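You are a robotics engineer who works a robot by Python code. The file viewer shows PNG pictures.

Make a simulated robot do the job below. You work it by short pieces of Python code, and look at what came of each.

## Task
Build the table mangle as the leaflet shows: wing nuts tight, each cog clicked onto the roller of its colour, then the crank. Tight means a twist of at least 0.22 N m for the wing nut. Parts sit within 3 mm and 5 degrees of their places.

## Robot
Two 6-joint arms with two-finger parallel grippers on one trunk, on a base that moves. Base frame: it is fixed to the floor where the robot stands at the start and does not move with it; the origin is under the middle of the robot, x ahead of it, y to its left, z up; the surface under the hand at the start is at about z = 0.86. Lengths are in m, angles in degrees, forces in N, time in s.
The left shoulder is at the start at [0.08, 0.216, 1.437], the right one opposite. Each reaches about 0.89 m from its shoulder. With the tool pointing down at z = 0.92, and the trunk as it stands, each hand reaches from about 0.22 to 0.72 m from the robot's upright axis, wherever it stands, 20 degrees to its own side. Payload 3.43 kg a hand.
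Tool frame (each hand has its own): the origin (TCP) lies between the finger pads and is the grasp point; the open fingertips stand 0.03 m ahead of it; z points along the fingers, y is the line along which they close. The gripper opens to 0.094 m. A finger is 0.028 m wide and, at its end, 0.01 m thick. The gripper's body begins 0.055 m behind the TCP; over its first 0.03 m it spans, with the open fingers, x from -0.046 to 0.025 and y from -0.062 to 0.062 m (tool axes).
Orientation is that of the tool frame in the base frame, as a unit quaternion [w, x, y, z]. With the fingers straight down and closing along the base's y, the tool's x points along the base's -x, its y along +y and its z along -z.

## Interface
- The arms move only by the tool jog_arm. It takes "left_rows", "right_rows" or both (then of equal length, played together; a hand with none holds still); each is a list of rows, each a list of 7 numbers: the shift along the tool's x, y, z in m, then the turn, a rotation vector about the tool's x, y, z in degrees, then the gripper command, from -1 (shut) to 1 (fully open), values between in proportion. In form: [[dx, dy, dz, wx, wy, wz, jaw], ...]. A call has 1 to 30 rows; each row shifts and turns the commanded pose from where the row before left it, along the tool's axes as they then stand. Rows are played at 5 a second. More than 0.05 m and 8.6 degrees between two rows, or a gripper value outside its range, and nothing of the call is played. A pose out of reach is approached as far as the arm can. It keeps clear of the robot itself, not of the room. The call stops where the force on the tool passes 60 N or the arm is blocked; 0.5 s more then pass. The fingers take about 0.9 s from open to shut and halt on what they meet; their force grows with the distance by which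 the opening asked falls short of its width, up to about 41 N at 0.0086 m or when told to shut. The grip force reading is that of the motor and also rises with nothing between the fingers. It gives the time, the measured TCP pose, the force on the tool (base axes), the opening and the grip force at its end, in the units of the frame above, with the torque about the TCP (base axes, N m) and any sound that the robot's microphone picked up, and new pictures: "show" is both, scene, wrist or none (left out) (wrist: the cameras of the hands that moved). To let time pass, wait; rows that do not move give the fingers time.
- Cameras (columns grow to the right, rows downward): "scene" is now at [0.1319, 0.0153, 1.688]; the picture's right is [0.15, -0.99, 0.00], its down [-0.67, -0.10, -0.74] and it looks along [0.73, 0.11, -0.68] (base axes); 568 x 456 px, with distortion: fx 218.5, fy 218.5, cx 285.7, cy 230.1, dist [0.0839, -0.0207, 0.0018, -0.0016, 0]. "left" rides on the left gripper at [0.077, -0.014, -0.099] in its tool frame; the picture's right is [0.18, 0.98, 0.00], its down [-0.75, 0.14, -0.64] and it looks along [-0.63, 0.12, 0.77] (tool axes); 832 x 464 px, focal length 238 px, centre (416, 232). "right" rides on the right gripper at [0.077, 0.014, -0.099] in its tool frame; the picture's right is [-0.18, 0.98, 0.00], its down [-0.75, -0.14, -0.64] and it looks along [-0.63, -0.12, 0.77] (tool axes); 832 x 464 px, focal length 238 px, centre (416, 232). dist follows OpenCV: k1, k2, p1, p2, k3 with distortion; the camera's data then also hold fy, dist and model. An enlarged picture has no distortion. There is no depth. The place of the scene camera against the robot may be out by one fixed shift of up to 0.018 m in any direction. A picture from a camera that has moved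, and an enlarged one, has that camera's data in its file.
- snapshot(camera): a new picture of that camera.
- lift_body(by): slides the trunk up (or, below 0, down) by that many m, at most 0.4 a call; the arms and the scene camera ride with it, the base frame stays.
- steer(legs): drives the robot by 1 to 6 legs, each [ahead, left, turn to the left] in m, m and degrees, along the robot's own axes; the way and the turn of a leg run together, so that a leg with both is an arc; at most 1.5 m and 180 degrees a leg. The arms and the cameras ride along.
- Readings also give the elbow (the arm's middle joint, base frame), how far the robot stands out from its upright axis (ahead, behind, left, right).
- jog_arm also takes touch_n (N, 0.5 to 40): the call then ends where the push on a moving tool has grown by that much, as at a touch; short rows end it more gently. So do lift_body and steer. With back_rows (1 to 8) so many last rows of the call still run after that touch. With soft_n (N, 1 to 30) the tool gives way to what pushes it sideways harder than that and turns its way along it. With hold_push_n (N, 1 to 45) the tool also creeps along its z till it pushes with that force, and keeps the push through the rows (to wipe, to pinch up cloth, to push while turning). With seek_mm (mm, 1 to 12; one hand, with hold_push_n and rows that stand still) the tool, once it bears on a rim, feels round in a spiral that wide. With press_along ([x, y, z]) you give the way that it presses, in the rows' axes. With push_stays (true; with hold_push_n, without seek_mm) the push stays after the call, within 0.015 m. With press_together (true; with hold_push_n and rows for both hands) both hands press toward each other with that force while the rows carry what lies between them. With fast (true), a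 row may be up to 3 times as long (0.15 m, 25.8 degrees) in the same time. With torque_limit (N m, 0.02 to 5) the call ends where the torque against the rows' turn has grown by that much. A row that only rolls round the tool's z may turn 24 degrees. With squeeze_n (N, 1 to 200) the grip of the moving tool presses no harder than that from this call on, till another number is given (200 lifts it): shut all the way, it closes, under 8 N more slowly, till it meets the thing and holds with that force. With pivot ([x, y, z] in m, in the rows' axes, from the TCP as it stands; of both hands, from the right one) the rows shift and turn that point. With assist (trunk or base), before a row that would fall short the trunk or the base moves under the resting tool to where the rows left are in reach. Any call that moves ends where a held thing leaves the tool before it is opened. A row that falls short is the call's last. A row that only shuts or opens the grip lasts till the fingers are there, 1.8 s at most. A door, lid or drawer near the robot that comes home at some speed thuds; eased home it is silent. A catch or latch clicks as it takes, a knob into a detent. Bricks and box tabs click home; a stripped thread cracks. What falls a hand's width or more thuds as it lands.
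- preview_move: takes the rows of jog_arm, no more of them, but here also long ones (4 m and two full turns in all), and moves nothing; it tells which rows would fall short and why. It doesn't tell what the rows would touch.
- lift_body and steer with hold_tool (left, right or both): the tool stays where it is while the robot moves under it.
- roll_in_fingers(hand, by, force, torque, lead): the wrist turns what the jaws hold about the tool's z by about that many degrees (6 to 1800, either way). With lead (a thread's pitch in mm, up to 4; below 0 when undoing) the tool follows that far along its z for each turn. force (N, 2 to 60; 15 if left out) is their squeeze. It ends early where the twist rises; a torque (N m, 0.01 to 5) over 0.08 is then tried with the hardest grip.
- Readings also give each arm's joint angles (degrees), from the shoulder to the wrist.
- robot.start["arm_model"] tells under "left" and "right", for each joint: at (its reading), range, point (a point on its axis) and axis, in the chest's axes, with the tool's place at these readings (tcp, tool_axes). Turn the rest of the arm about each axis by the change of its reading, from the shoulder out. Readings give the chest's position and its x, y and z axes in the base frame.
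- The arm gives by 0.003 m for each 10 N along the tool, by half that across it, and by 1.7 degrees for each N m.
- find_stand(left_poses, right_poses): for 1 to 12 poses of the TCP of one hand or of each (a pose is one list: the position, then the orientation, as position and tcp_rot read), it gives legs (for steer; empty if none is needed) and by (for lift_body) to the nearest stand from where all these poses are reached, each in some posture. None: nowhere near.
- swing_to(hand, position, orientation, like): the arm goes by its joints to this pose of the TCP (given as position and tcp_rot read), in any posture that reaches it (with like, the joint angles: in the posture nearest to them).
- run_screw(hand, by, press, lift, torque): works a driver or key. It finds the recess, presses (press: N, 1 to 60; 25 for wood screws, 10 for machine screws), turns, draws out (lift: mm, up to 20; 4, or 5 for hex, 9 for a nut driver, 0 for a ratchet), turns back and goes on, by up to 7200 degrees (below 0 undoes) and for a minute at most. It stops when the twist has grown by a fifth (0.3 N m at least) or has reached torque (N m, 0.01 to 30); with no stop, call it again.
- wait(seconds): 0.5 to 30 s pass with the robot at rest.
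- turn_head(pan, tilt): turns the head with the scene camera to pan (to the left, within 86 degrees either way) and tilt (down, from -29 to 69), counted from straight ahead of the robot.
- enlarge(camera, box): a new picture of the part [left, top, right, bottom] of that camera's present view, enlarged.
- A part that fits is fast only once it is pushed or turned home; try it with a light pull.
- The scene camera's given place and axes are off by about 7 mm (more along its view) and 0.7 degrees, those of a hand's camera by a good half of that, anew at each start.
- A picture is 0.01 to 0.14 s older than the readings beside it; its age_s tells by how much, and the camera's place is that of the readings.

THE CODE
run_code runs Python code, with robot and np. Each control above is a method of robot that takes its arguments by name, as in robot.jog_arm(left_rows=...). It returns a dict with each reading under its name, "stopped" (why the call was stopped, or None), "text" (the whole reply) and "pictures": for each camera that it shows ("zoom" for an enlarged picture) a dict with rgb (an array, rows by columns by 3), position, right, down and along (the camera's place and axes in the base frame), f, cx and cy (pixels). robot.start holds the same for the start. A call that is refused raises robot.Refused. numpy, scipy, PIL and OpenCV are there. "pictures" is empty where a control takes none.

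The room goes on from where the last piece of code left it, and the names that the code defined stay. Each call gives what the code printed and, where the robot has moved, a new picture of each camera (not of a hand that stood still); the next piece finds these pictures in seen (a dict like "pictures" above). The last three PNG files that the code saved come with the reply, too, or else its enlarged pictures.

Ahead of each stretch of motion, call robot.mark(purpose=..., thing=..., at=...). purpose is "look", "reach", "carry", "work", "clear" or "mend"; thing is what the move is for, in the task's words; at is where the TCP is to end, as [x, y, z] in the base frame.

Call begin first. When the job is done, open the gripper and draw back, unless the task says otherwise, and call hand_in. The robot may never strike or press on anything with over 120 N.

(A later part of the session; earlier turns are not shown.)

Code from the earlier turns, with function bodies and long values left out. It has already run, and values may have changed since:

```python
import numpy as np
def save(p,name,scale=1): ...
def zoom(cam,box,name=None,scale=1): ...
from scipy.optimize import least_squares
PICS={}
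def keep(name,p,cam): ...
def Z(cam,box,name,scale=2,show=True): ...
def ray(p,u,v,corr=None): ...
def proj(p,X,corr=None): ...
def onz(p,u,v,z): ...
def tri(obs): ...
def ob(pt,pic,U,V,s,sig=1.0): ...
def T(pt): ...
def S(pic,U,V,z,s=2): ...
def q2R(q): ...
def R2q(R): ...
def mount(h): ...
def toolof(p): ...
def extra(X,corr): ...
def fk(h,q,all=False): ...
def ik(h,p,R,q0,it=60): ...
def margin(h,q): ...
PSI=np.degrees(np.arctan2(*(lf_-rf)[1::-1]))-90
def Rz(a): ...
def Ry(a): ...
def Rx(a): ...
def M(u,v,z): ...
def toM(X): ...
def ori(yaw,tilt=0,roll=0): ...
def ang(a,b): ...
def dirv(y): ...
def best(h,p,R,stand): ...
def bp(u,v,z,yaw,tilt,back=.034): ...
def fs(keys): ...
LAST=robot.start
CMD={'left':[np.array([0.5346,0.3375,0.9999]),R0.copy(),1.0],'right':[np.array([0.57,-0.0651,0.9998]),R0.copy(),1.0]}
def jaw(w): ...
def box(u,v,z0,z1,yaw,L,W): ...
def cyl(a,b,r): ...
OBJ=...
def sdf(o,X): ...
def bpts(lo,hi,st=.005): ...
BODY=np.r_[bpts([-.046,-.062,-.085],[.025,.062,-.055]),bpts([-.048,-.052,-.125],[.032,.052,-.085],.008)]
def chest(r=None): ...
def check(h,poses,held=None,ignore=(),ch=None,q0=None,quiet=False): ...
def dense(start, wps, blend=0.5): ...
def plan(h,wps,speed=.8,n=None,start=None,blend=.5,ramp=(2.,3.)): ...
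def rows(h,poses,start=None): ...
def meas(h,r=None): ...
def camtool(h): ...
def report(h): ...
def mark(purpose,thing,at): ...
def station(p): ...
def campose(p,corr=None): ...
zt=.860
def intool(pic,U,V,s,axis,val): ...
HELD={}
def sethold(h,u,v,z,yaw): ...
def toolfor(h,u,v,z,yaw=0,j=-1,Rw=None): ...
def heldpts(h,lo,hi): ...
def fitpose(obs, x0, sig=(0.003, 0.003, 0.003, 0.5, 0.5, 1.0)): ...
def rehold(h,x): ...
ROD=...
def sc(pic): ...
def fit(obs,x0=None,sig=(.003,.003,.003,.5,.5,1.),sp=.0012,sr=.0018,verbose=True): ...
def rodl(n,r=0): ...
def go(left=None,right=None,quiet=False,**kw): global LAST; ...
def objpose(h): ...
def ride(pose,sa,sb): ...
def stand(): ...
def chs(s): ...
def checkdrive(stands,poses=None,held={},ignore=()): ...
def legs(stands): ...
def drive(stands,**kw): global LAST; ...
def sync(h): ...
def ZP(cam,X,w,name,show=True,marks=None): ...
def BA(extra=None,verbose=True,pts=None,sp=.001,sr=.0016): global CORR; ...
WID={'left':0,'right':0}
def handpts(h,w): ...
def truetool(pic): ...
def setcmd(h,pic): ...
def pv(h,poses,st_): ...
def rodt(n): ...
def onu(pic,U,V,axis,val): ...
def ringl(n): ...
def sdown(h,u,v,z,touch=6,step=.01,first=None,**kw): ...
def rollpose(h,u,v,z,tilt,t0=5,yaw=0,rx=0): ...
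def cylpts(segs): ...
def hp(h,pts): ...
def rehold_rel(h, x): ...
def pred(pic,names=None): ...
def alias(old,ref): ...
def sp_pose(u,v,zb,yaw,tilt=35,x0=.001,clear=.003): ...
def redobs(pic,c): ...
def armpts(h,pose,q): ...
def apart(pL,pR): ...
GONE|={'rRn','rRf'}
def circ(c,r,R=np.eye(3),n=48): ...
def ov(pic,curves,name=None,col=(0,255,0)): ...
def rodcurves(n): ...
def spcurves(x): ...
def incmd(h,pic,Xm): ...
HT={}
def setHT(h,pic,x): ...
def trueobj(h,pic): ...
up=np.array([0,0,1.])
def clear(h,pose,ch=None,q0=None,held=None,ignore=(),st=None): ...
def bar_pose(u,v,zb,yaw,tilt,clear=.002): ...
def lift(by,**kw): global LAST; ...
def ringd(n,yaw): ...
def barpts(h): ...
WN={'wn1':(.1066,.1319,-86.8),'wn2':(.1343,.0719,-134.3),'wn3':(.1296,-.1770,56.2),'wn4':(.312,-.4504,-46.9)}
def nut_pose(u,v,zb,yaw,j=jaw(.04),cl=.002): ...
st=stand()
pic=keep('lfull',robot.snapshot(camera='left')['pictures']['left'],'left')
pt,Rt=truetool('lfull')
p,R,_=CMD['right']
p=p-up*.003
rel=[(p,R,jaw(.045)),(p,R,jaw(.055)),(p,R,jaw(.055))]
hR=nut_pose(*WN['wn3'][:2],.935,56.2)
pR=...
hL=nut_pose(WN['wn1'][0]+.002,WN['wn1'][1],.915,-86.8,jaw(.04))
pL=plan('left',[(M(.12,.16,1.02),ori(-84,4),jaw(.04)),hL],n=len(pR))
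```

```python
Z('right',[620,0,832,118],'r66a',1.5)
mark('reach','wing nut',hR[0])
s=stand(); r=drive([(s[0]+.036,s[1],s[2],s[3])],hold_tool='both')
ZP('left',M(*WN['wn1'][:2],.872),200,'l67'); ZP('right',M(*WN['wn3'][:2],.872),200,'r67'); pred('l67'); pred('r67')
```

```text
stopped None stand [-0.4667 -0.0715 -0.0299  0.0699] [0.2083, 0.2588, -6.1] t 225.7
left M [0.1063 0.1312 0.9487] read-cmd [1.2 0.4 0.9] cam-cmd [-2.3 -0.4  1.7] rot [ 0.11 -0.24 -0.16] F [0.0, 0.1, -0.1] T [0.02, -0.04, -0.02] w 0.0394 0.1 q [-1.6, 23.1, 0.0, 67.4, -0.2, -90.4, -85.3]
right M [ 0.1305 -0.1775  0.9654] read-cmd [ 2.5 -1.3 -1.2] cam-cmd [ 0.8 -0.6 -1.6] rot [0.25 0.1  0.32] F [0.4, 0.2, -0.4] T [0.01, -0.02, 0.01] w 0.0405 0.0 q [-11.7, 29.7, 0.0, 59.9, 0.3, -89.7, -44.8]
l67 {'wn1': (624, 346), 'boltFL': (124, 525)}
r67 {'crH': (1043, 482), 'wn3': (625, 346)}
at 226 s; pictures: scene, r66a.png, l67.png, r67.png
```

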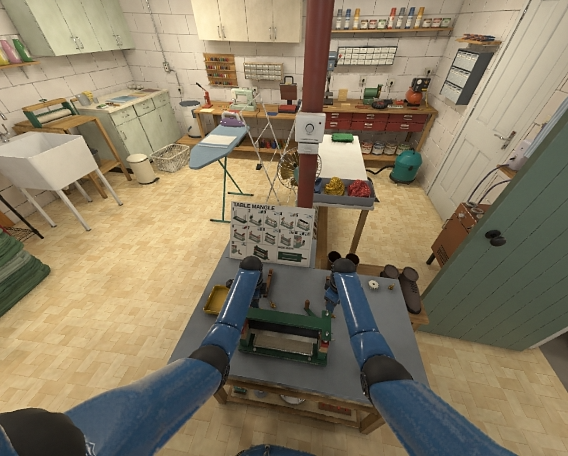

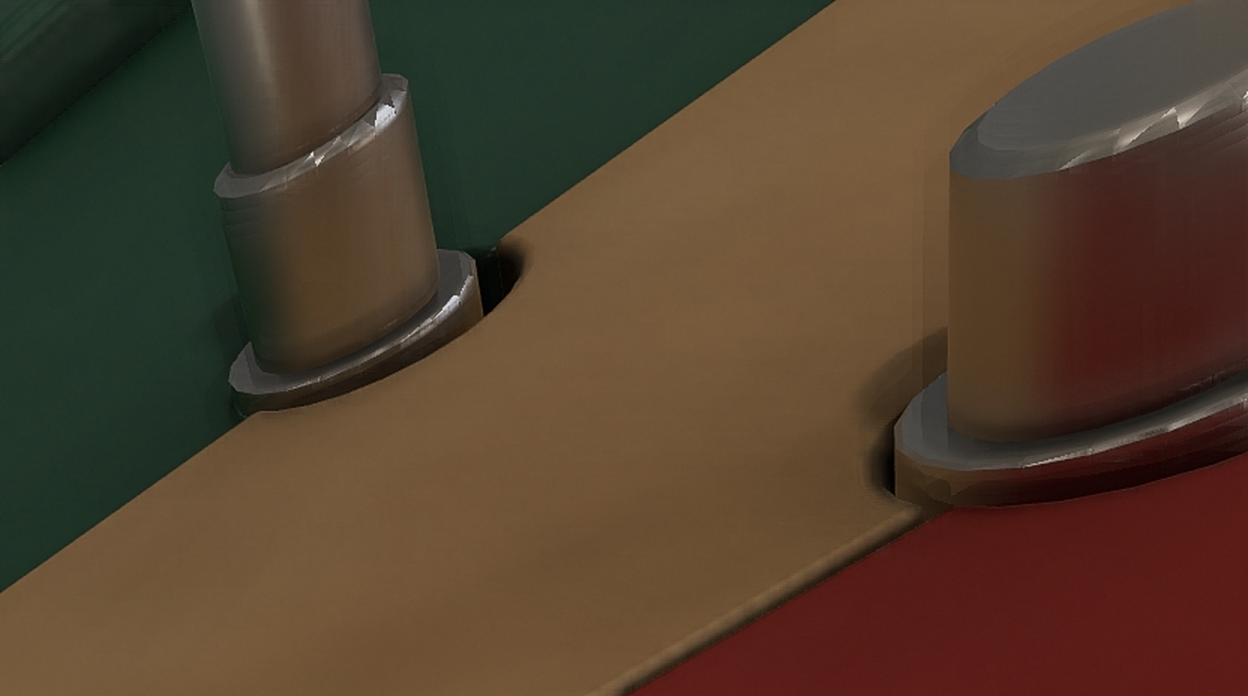

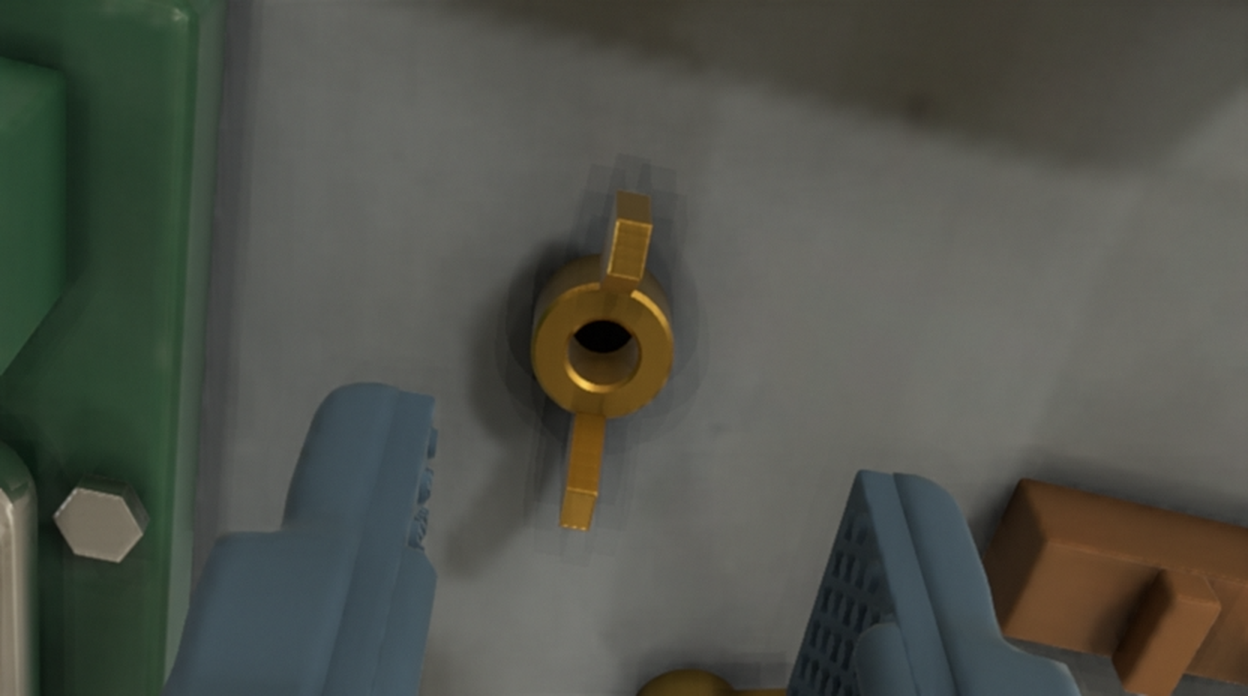

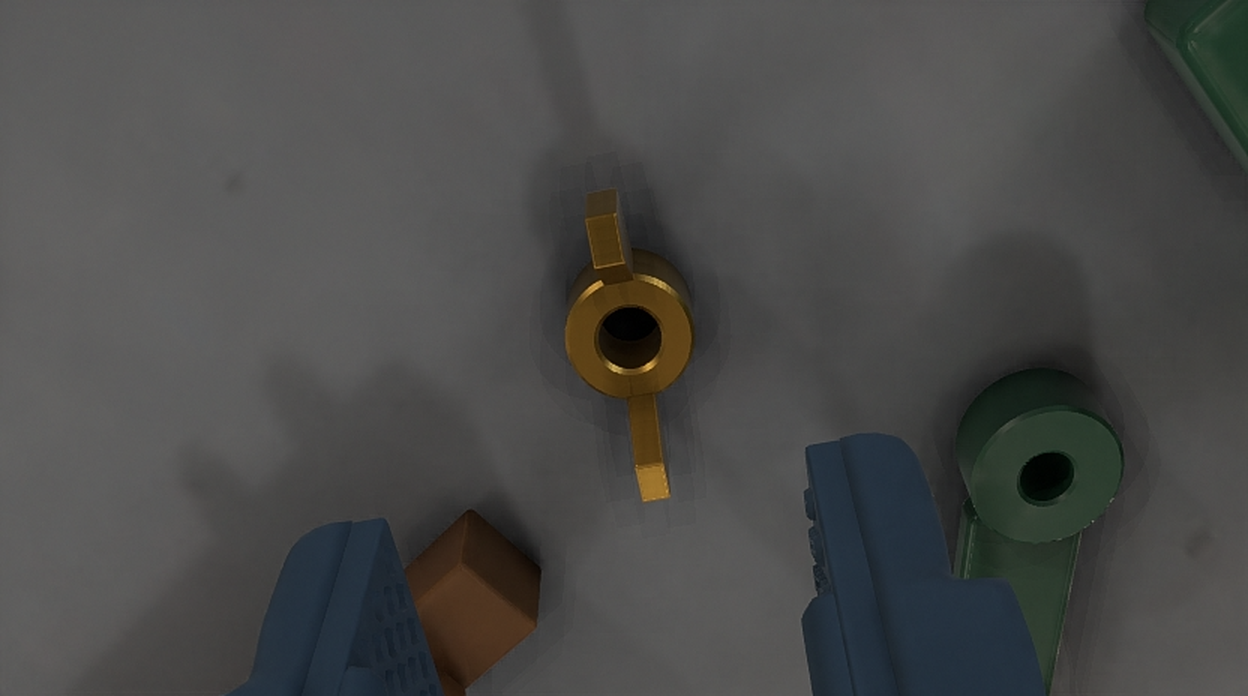

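```python
def nutfit(h,pic,hub,w1,w2,zb=zt,near=0):
    c=incmd(h,pic,onu(pic,*hub,2,zb+.0107)); a=incmd(h,pic,onu(pic,*w1,2,zb+.0217)); b=incmd(h,pic,onu(pic,*w2,2,zb+.0217))
    yaw=np.degrees(np.arctan2(*(b-a)[1::-1])); yaw=near+(yaw-near+90)%180-90
    print(h,'hub',c,'wing mid',(a+b)/2,'span',np.linalg.norm(a-b),'yaw',yaw); return c,yaw
fit([('P','wn1','l67',603,354,.3),('P','boltFL','l67',99,524,.4)]); fit([('P','wn3','r67',630,338,.3),('P','crH','r67',1046,476,.4)])
cL,yL=nutfit('left','l67',(603,354),(629,249),(580,509),near=-87); cR,yR=nutfit('right','r67',(630,338),(606,241),(652,482),near=56)
gL=nut_pose(*cL[:2],cL[2]-.0107,yL,jaw(.036)); gR=nut_pose(*cR[:2],cR[2]-.0107,yR,jaw(.036))
pL=plan('left',[(gL[0]+up*.02,gL[1],gL[2]),(gL[0]+up*.002,gL[1],gL[2])],n=7); pR=plan('right',[(gR[0]+up*.02,gR[1],gR[2]),(gR[0]+up*.002,gR[1],gR[2])],n=7)
check('left',pL,ignore=('wn1',)); check('right',pR,ignore=('wn3',))
mark('reach','wing nut',gR[0])
r=go(left=pL,right=pR)
ZP('left',M(*WN['wn1'][:2],.872),200,'l68'); ZP('right',M(*WN['wn3'][:2],.872),200,'r68'); pred('l68'); pred('r68')
```

```text
pose [0. 0. 0. 0. 0. 0.] sd [3. 3. 3.] [0.5 0.5 1. ]
 res [ 0.2  1.4 -1.6 -1.1]
  left [ 2.4  0.6 -0.5] [ 0.02 -0.03  0.08]
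pose [0. 0. 0. 0. 0. 0.] sd [3. 3. 3.] [0.5 0.5 1. ]
 res [ 0.4 -0.4 -0.5  0.2]
  right [0.9 0.  0.5] [ 0.   -0.03  0.01]
left hub [0.1062 0.1308 0.8696] wing mid [0.1061 0.1316 0.8806] span 0.03310416339452485 yaw -86.59719904137437
right hub [ 0.1281 -0.1769  0.8717] wing mid [ 0.1278 -0.1772  0.8827] span 0.03322489848768262 yaw 56.093787237995684
left rows 7 min margin (26, 0, [-1.0, 23.0, 0.0, 66.0, 0.0, -89.0, -85.0]) end q [-2.0, 25.0, 0.0, 53.0, 0.0, -79.0, -85.0] | near: {'fore-rodLF': (-1, 6), 'fing-table': (3, 6), 'body-wL': (9, 4), 'body-rL': (9, 4), 'body-barL': (9, 3), 'wrist-barL': (9, 5), 'fore-barL': (9, 6), 'body-gL': (9, 6), 'fing-base': (13, 6), 'body-sp4': (16, 4), 'wrist-sp4': (16, 6), 'wrist-rL': (17, 6), 'fore-beam': (18, 6), 'fore-rodLN': (19, 6), 'body-rodLF': (19, 4), 'wrist-rodLF': (19, 4)}
right rows 7 min margin (26, 0, [-12.0, 30.0, 0.0, 59.0, 0.0, -89.0, -44.0]) end q [-12.0, 34.0, 0.0, 39.0, 0.0, -73.0, -44.0] | near: {'fing-table': (5, 6), 'fing-cradR': (13, 5)}
left M [0.1071 0.13   0.8954] read-cmd [1.  0.9 1.8] cam-cmd [ 0.8 -0.8  2.5] rot [ 0.22  0.14 -0.34] F [0.0, -0.4, 0.2] T [0.03, 0.02, 0.02] w 0.0363 0.0 q [-1.7, 25.2, 0.0, 54.2, -0.2, -79.5, -85.2]
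right M [ 0.1303 -0.1766  0.8938] read-cmd [ 2.6  0.8 -1.6] cam-cmd [ 2.2  0.  -1.2] rot [0.29 0.23 0.34] F [-0.3, 0.3, 0.7] T [0.01, 0.01, -0.01] w 0.0368 0.1 q [-11.9, 34.4, 0.0, 38.4, 0.3, -73.0, -44.7]
t 227.4 chest [0.2091, 0.261, 1.5058]
l68 {'wn1': (624, 341)}
r68 {'crH': (1189, 506), 'wn3': (624, 343)}
at 227 s; pictures: scene, right, left, l68.png, r68.png
```

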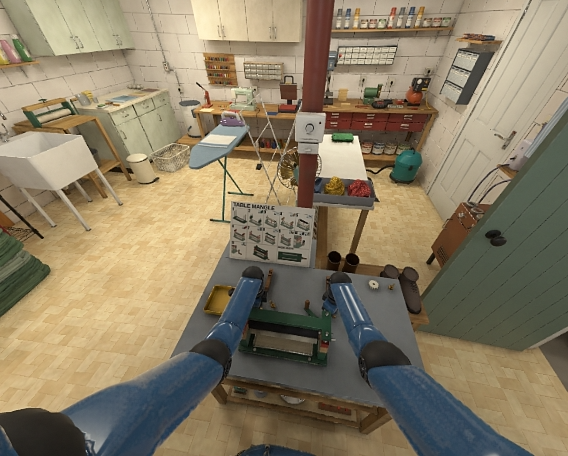

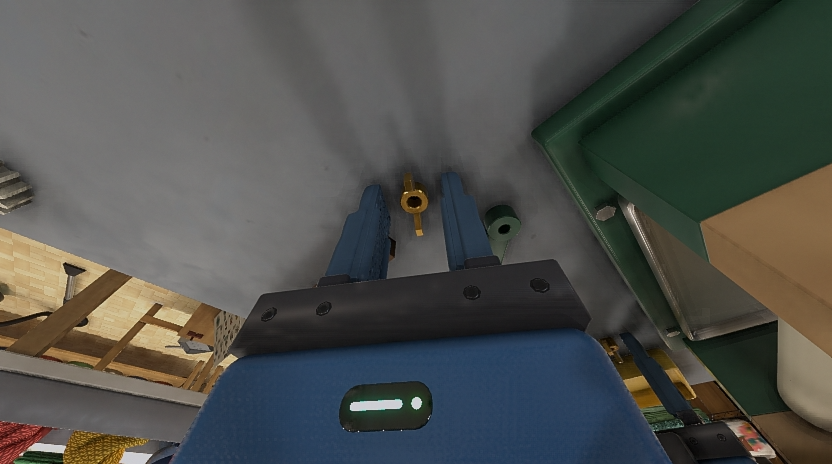

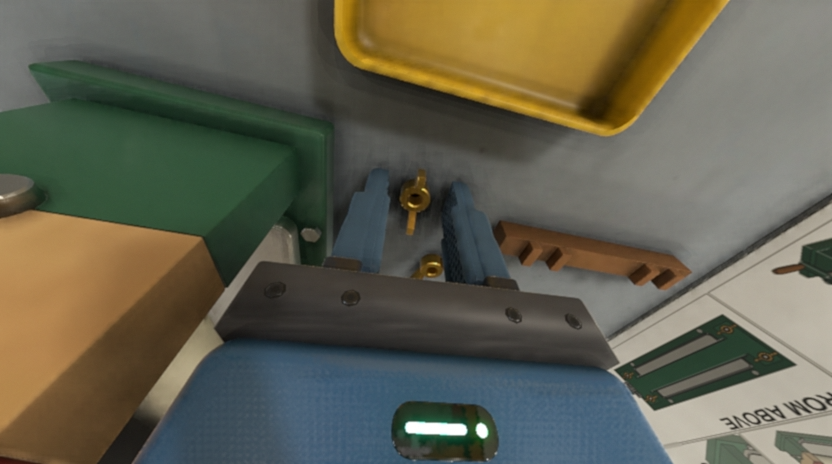

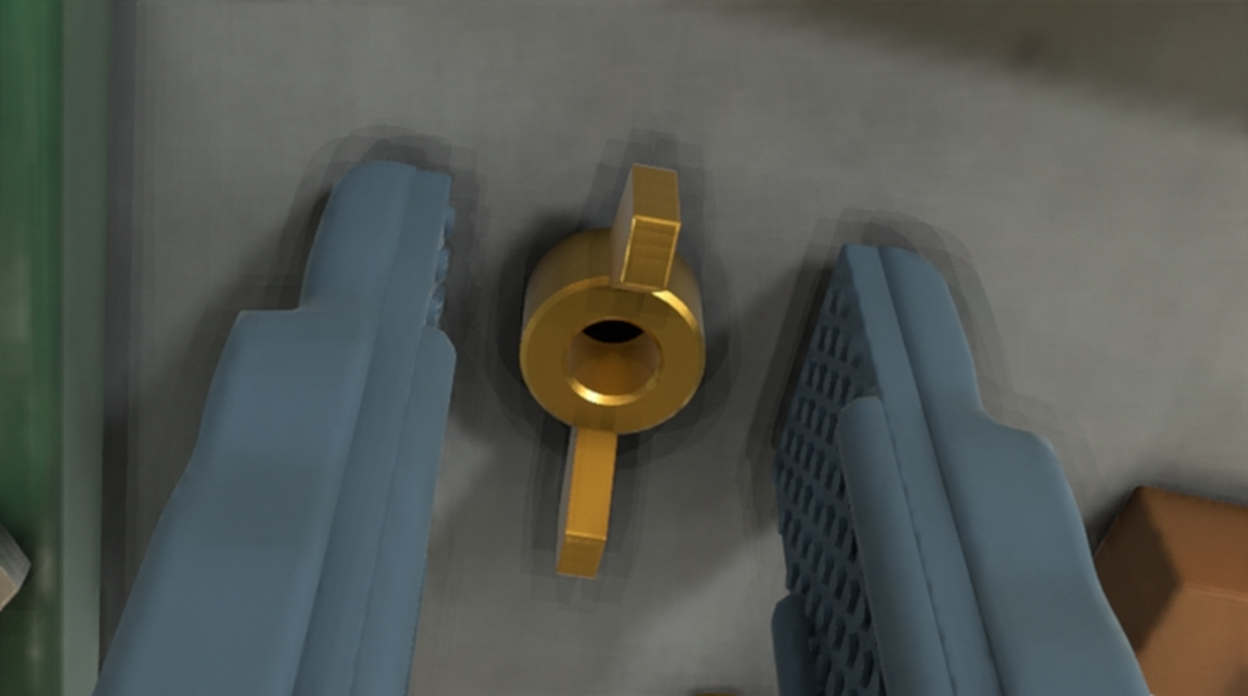

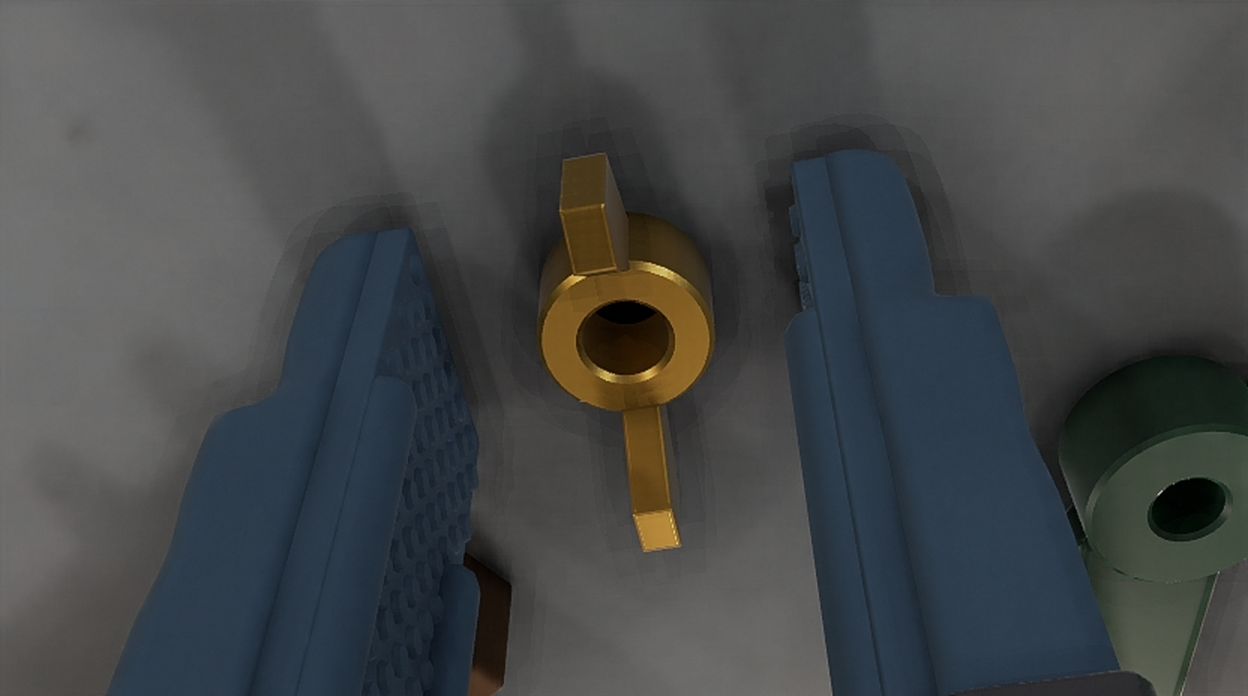

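```python
def intool(pic,Xm):
    p,R=truetool(pic); return R.T@(M(*Xm)-p)
def toolray(pic,U,V):
    p,R=truetool(pic); t,d=ray(PICS[pic],U/sc(pic),V/sc(pic)); return R.T@(t-p),R.T@d
def nut_in(pic,quads,hub,edges=()):
    """nut pose in the tool frame from its shape alone: x,y,z of the hub's bottom centre, yaw"""
    L=[[.0193,.0019],[.0193,-.0019],[.0136,-.0019],[.0136,.0019]]
    def f(y):
        Rn=Rz(y[3]); r=[]
        for l,a in quads+[((0,0,.0107),hub)]:
            X=y[:3]+Rn@np.array([l[0],l[1],-l[2]]); t,d=toolray(pic,*a); X=X-t; e=X-d*(X@d)/(d@d); r+=list(e*1e3)
        return r
    s=least_squares(f,[0,0,.033,0],x_scale=[.001,.001,.001,1]); print(pic,np.round(s.x[:3]*1e3,2),round(s.x[3],1),'rms',np.round(np.sqrt(np.mean(s.fun**2)),2)); return s.x
def WQ(near,far):
    # corners: outer-left, outer-right, inner-right, inner-left as the picture shows them
    return [((.0193,-.0019,.0217),near[0]),((.0193,.0019,.0217),near[1]),((.0136,.0019,.0217),near[2]),((.0136,-.0019,.0217),near[3]),((-.0193,-.0019,.0217),far[0]),((-.0193,.0019,.0217),far[1]),((-.0136,.0019,.0217),far[2]),((-.0136,-.0019,.0217),far[3])]
nL=nut_in('l68',WQ([(635,215),(681,221),(668,290),(621,287)],[(558,574),(596,577),(605,540),(564,535)]),(613,361))
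nR=nut_in('r68',WQ([(561,211),(607,204),(618,269),(573,274)],[(642,551),(680,547),(671,509),(633,513)]),(626,341))
print(np.round(intool('l68',onu('l68',613,361,2,.8707))*1e3,2),np.round(intool('r68',onu('r68',626,341,2,.8707))*1e3,2))
for pic,cs in(('l68',[(450,173),(846,244)]),('r68',[(410,229),(794,163)])):
    for a in cs:
        t,d=toolray(pic,*a); print(pic,np.round((t+d*(.03-t[2])/d[2])*1e3,2))
```

```text
l68 [ 1.73 -1.48 33.06] 0.3 rms 0.27
r68 [ 1.95  0.62 33.21] 0.1 rms 0.22
[-0.72 -1.07 24.68] [ 0.65  0.34 23.12]
l68 [ 13.18 -18.91  30.  ]
l68 [12.89 18.96 30.  ]
r68 [ 13.03 -19.11  30.  ]
r68 [13.17 19.06 30.  ]
at 227 s; pictures: none, as the robot has not moved
```

```python
def sh(h,d,j=None):
    p,R,j0=CMD[h]; return (p+R@np.array(d),R,j0 if j is None else j)
a=sh('left',[.0004,-.0011,.0017]); b=sh('right',[.0008,.0003,.0016])
ws=(.031,.025,.02,.015,.006,0)
r=go(left=[(a[0],a[1],jaw(w)) for w in ws],right=[(b[0],b[1],jaw(w)) for w in ws])
Z('left',[350,160,490,238],'l69',1.5); Z('right',[345,160,485,238],'r69',1.5)
```

```text
left M [0.1053 0.1303 0.8917] read-cmd [2.  0.5 0.9] cam-cmd [ 0.1 -0.8  0.5] rot [ 0.15  0.19 -0.37] F [0.2, -0.3, 0.1] T [-0.02, 0.0, 0.02] w 0.017 39.4 q [-1.8, 25.1, 0.0, 54.0, -0.2, -79.3, -85.1]
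right M [ 0.1278 -0.1759  0.8933] read-cmd [ 1.8 -0.  -1.3] cam-cmd [ 0.6  1.4 -0.1] rot [0.22 0.36 0.44] F [-0.7, 0.0, 0.3] T [-0.01, -0.03, 0.02] w 0.0167 40.8 q [-11.8, 34.4, 0.0, 38.2, 0.3, -72.9, -44.8]
t 229.2 chest [0.2091, 0.261, 1.5058]
at 229 s; pictures: scene, right, left, l69.png, r69.png
```

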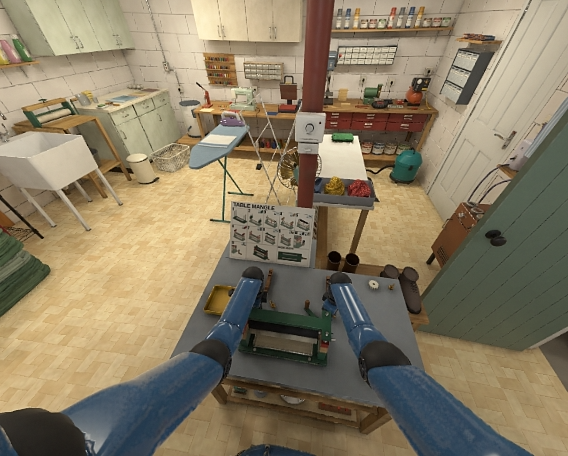

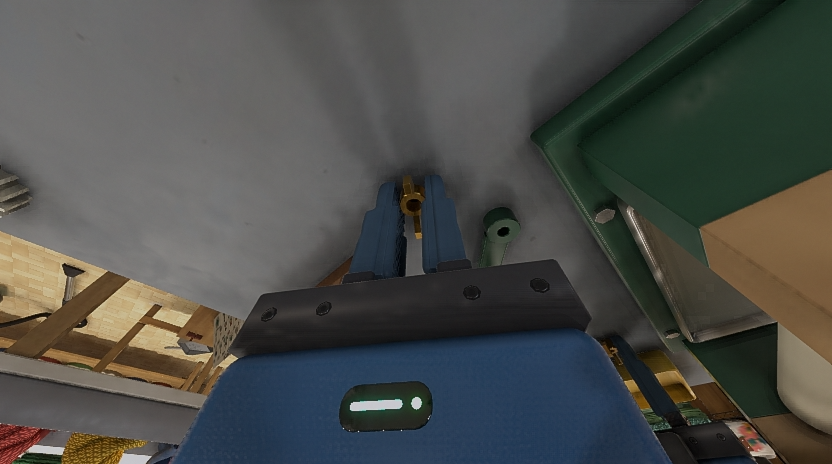

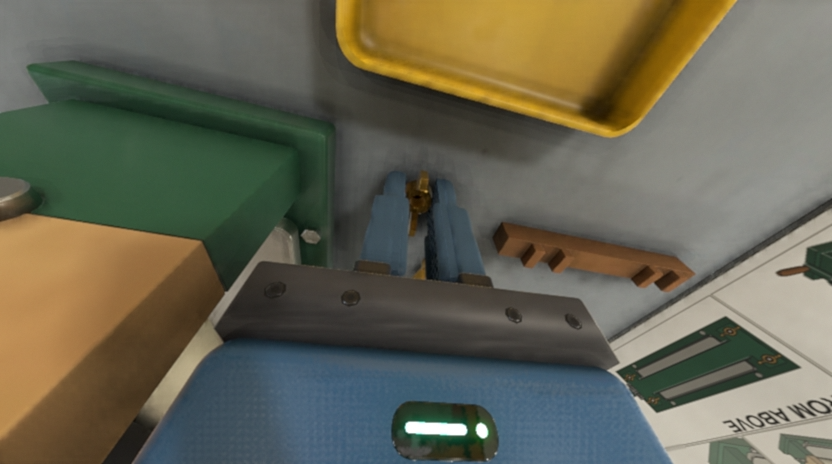

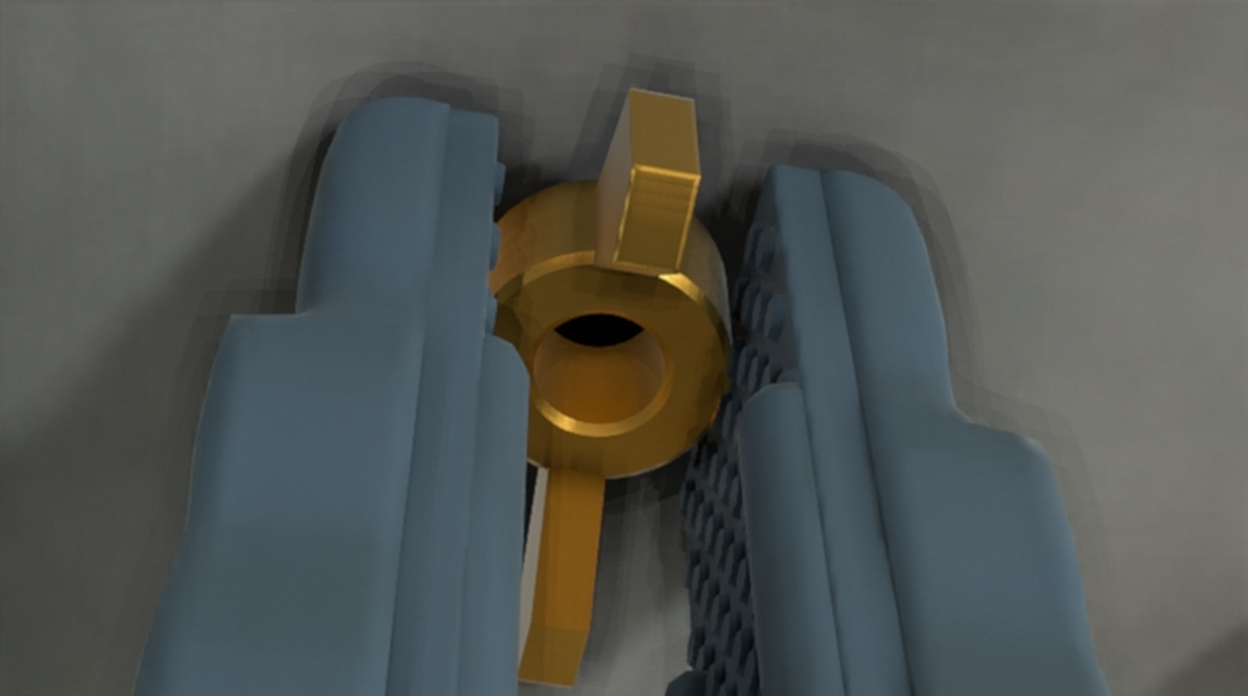

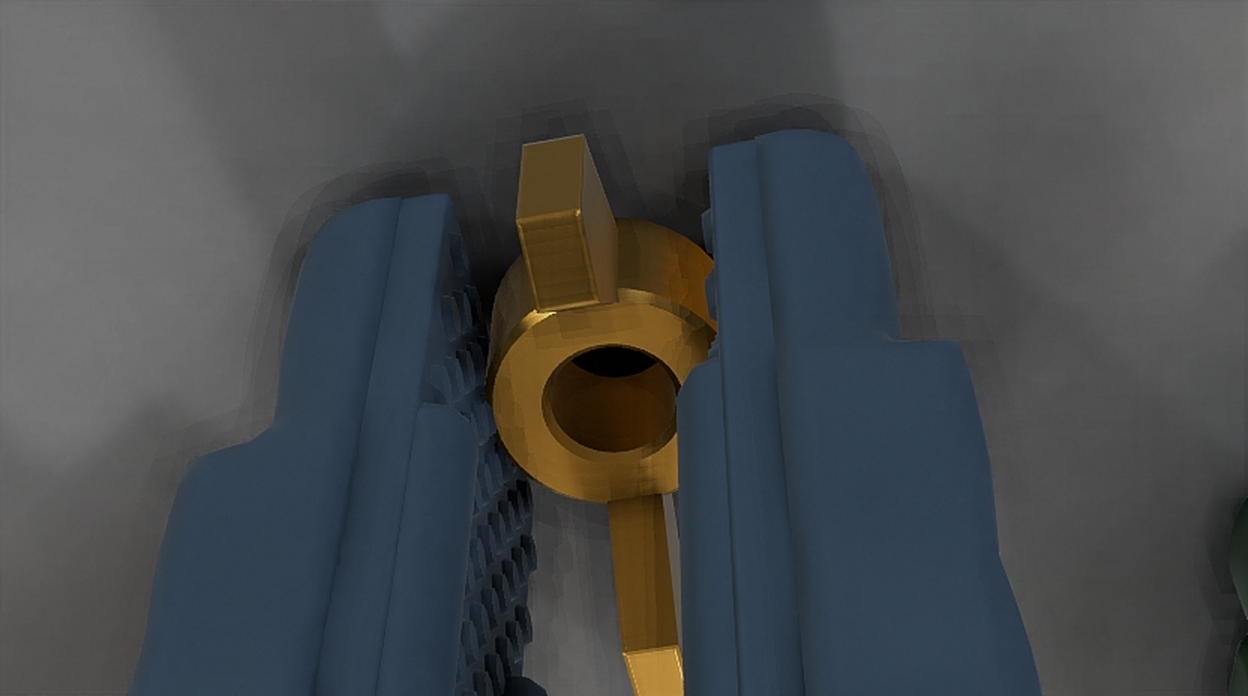

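```python
def WQ(near,far):
    ao,ai,hh,t=.0195,.0138,.0208,.0019
    L=[(ao,-t),(ao,t),(ai,t),(ai,-t),(-ao,-t),(-ao,t),(-ai,t),(-ai,-t)]
    return [((*l,hh),a) for l,a in zip(L,list(near)+list(far)) if a]
nut_in('l68',WQ([(635,215),(681,221),(668,290),(621,287)],[(558,574),(596,577),(605,540),(564,535)]),(613,361))
nut_in('r68',WQ([(561,211),(607,204),(618,269),(573,274)],[(642,551),(680,547),(671,509),(633,513)]),(626,341))
nL=nut_in('l69',WQ([(633,165),(700,175),(680,271),(613,264)],[(519,682),(574,687),(589,631),None]),(601,374))
nR=nut_in('r69',WQ([(516,219),(582,207),(599,302),(536,311)],[None,None,(679,645),(623,652)]),(612,402))
for pic,a in(('l69',(601,374)),('r69',(612,402))):
    t,d=toolray(pic,*a); print(pic,[np.round((t+d*(z-t[2])/d[2])*1e3,2) for z in(.021,.022)])
for h,n in(('left',nL),('right',nR)):
    HT[h]=(np.array([n[0],0,n[2]]),ori(0,0).T@Rz(PSI)); HELD[h]=(HT[h][0].copy(),HT[h][1].copy()); WID[h]=.017
for n in('wn1','wn3'): del OBJ[n]; GONE.add(n) if isinstance(GONE,set) else GONE.append(n)
F1=(-.69,-.0715,0,.0699); du=stand()[0]-F1[0]
for h,n,y0 in(('left','LN',0),('right','RN',14)):
    for z in (1.075,1.052):
        ps=[toolfor(h,*ROD[n],z,y0+a) for a in np.linspace(168,-168,15)]
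        print(h,z,pv(h,[toolfor(h,*ROD[n],z,y0+(0 if h=='left' else 100)),toolfor(h,*ROD[n],z,y0+100)]+ps,F1), best(h,*ps[0][:2],F1))
```

```text
l68 [ 1.02 -1.35 33.31] 0.3 rms 0.22
r68 [ 1.21  0.48 33.51] 0.1 rms 0.16
l69 [ 1.02 -0.11 31.84] 0.1 rms 0.17
r69 [ 1.81  0.26 29.41] -0.1 rms 0.13
l69 [array([ 0.58,  0.02, 21.  ]), array([-0.06,  0.14, 22.  ])]
r69 [array([ 0.15, -0.16, 21.  ]), array([-0.49, -0.29, 22.  ])]
left 1.075 every row is in reach (np.float64(3.6235879591935145), array([  -0.3738,   40.2609,    0.    ,   66.7507,    0.0092, -107.0176,  168.3764]))
left 1.052 every row is in reach (np.float64(3.623978628745192), array([  -0.374 ,   39.5834,    0.    ,   63.8183,    0.009 , -103.4077,  168.376 ]))
right 1.075 every row is in reach (np.float64(4.336377089882518), array([ -14.3408,   43.7281,    0.    ,   59.8994,   -0.0007, -103.6356, -167.6636]))
right 1.052 every row is in reach (np.float64(4.3365038429083995), array([ -14.3408,   43.2788,    0.    ,   56.6   ,   -0.0004,  -99.8869, -167.6635]))
at 229 s; pictures: scene
```

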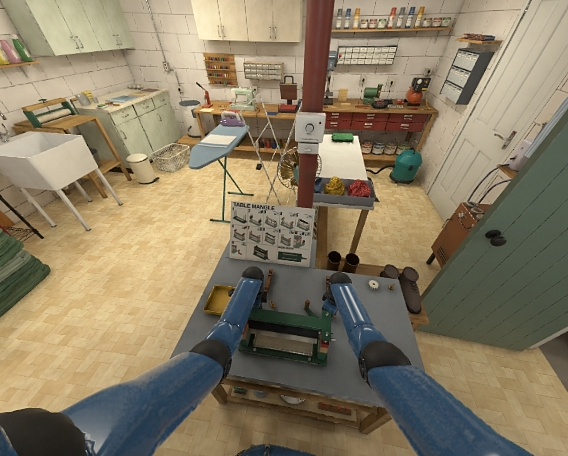

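```python
HT['left']=(np.array([.0004,0,.0319]),HT['left'][1]); HT['right']=(np.array([-.0001,0,.032]),HT['right'][1])
for h in HT: HELD[h]=(HT[h][0].copy(),HT[h][1].copy())
NB=([-.02,-.009,0],[.02,.009,.022])
oL,oR=objpose('left'),objpose('right'); ue=ROD['LN'][0]+du-.002
pL=plan('left',[toolfor('left',oL[0]+.008,oL[1],.925,-80),toolfor('left',.145,.135,.985,-25),toolfor('left',.175,.138,1.045,55),toolfor('left',ue,.14,1.082,140)],speed=.95,ramp=(1.5,2))
pR=plan('right',[toolfor('right',oR[0]+.002,oR[1],.93,70),toolfor('right',.16,-.16,1.02,120),toolfor('right',ue,-.14,1.082,170)],n=len(pL))
check('left',pL,heldpts('left',*NB)); check('right',pR,heldpts('right',*NB)); apart(pL,pR)
checkdrive([F1],poses={'left':pL[-1],'right':pR[-1]},held={h:heldpts(h,*NB) for h in CMD})
print(len(pL),robot.preview_move(left_rows=rows('left',pL[:30]),right_rows=rows('right',pR[:30]))['text'][:300])
```

```text
left rows 30 min margin (7, 29, [-1.0, 40.0, 0.0, 68.0, 0.0, -108.0, 141.0]) end q [-1.0, 40.0, 0.0, 68.0, 0.0, -108.0, 141.0] | near: {'fore-rodLF': (9, 0), 'body-wL': (9, 0), 'body-rL': (9, 0), 'body-barL': (10, 0), 'wrist-barL': (10, 0), 'held-table': (15, 0), 'body-sp4': (16, 0), 'fing-table': (17, 0), 'body-rodLF': (19, 0), 'body-gL': (19, 0), 'wrist-rodLF': (20, 0)}
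right rows 30 min margin (10, 29, [-14.0, 44.0, 0.0, 61.0, -0.0, -105.0, -156.0]) end q [-14.0, 44.0, 0.0, 61.0, -0.0, -105.0, -156.0] | near: {'held-table': (7, 0), 'fing-table': (9, 0), 'fing-cradR': (17, 0)}
apart mm [192, 190, 184, 181, 181, 184, 185, 187, 190, 193, 194, 193, 192, 184, 177, 162, 146, 130, 117, 110, 109, 113, 118, 123, 130, 138, 147, 159, 165, 165]
drive left {('fing', 'rodLF'): 20, ('held', 'rodLF'): 18, ('fing', 'rodLN'): 20, ('held', 'rodLN'): 18}
drive right {('held', 'rodRF'): 18, ('fing', 'rodRF'): 20, ('held', 'rodRN'): 18, ('fing', 'rodRN'): 20}
30 every row is in reach
at 229 s; pictures: scene
```

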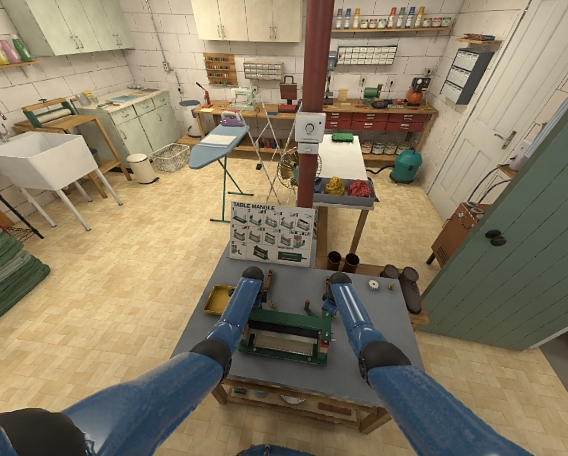

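```python
mark('carry','wing nut',pR[-1][0])
r=go(left=pL,right=pR)
```

```text
left M [0.1904 0.1394 1.1152] read-cmd [ 0.3 -0.6  0.5] cam-cmd [-0.1 -0.9  1.3] rot [ 0.14 -0.01 -0.3 ] F [0.2, -1.0, -0.3] T [0.01, 0.0, 0.01] w 0.017 39.5 q [-0.6, 40.4, 0.0, 68.1, -0.2, -108.6, 140.4]
right M [ 0.1927 -0.1414  1.1132] read-cmd [ 2.5 -1.3 -2.6] cam-cmd [ 1.7 -1.6 -0.8] rot [0.19 0.44 0.29] F [0.1, -0.6, 0.2] T [0.01, 0.03, -0.03] w 0.0167 40.9 q [-14.0, 44.6, 0.0, 60.0, 0.3, -104.8, -156.2]
t 235.8 chest [0.209, 0.261, 1.5058]
at 236 s; pictures: scene, right, left
```

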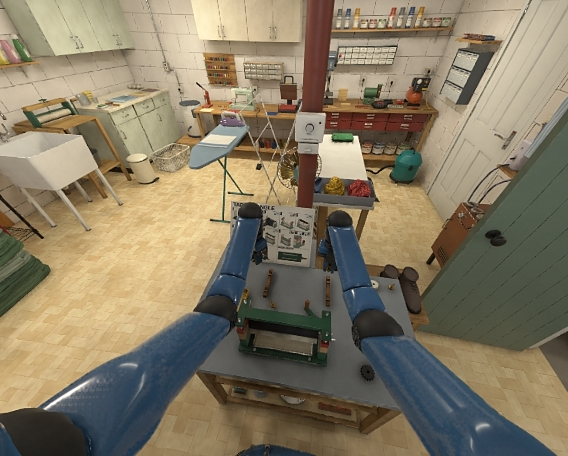

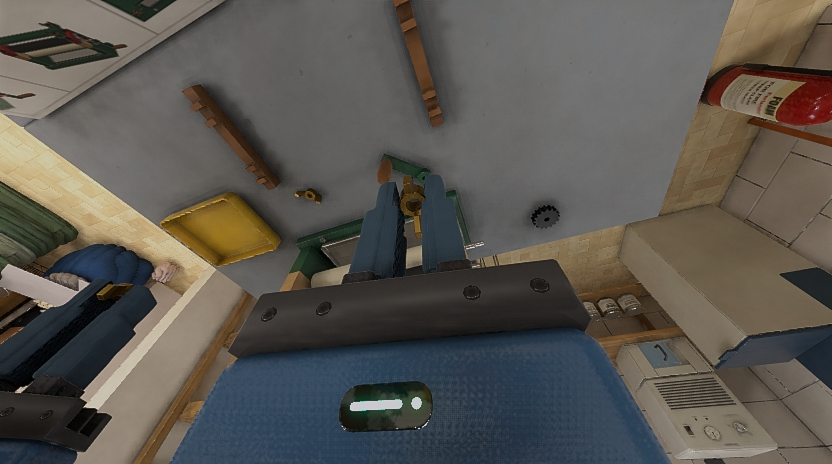

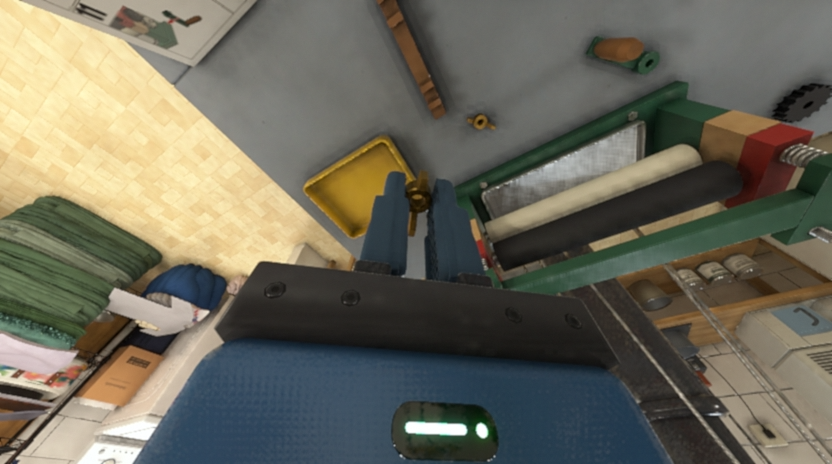

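```python
keep('rfull',seen['right'],'right'); keep('lfull',seen['left'],'left')
for a in((660,215),(627,225),(620,257),(700,207),(725,205),(590,285)): print(a,onu('rfull',a[0]*1.5,a[1]*1.5,2,0))
print(onu('lfull',300*1.5,245*1.5,2,0), LAST['stands out'] if 'stands out' in LAST else [l for l in LAST['text'].split('\n') if 'stands' in l])
Z('right',[440,190,700,335],'r70',1.5); Z('left',[560,180,832,332],'l70',1.5)
```

```text
(660, 215) [-1.096  -1.3089  0.    ]
(627, 225) [-1.116  -1.1291  0.    ]
(620, 257) [-1.4401 -1.1391  0.    ]
(700, 207) [-1.1098 -1.5226  0.    ]
(725, 205) [-1.1446 -1.6601  0.    ]
(590, 285) [-1.7307 -0.9653  0.    ]
[-0.3337  1.3788  0.    ] [0.761, 0.405, 0.349, 0.353]
at 236 s; pictures: r70.png, l70.png
```

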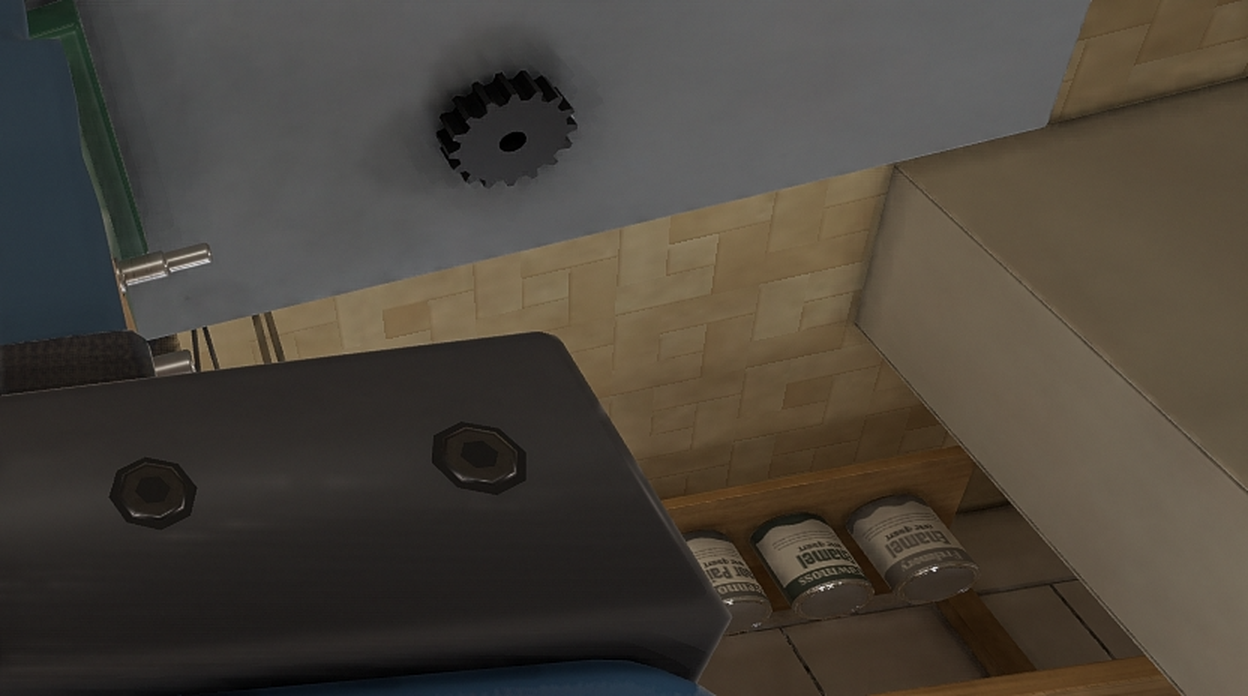

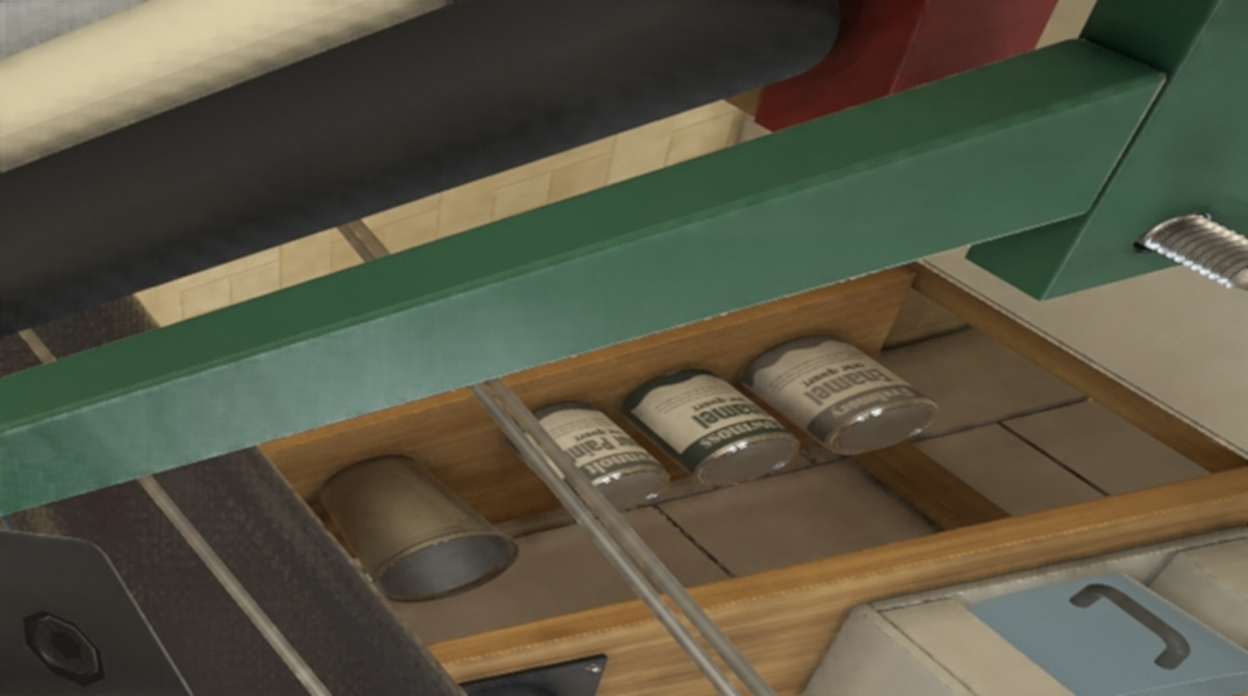

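```python
mark('carry','wing nut',toolfor('right',*ROD['RN'],1.082,170)[0])
r=drive([F1]); print(objpose('left'),objpose('right'))
Z('left',[290,20,590,187],'l71',1.5); Z('right',[270,20,570,187],'r71',1.5); ZP('scene',M(0,.0,1.06),130,'s71'); pred('l71'); pred('r71'); pred('s71')
```

```text
stopped None stand [-0.6934 -0.0728 -0.0356  0.0692] [-0.0156, 0.2828, -6.0] t 238.1
left M [-0.0386  0.1381  1.1172] read-cmd [ 1.5 -0.2  2.7] cam-cmd [-0.4  1.3  3.2] rot [ 0.11 -0.14 -0.32] F [-0.7, 1.3, 0.9] T [0.01, -0.05, 0.05] w 0.017 40.4 q [-0.6, 40.4, 0.0, 68.2, -0.2, -108.6, 140.3]
right M [-0.0351 -0.1423  1.115 ] read-cmd [ 3.7 -0.  -0.6] cam-cmd [2.7 0.8 0.9] rot [0.35 0.18 0.22] F [-0.4, 0.5, -0.4] T [0.01, 0.02, -0.01] w 0.0167 40.9 q [-14.1, 44.6, 0.0, 59.7, 0.3, -104.6, -156.2]
[ -0.0378   0.1366   1.0821   0.       0.     139.9943] [ -0.0378  -0.1434   1.0821   0.       0.     169.9943]
l71 {'boltNL': (659, 347), 'rodLFt': (243, 226), 'rodLNt': (501, 628), 'rLc': (209, 147)}
r71 {'cogB': (1136, 238), 'boltNR': (503, 487), 'spot': (749, 546), 'rodRFt': (402, 246), 'boltNL': (16, 676), 'rodRNt': (583, 666), 'rRc': (485, 79), 'rRc2': (358, 143)}
s71 {'boltNR': (741, 789), 'crH': (795, 563), 'crT': (724, 433), 'rodRFt': (870, 437), 'boltNL': (349, 733), 'boltFL': (388, 573), 'rodRNt': (869, 548), 'rodLFt': (284, 369), 'rodLNt': (252, 472), 'wn2': (465, 476), 'rLc': (275, 419), 'rRc': (881, 493), 'rRc2': (832, 487)}
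at 238 s; pictures: scene, right, left, l71.png, r71.png, s71.png
```

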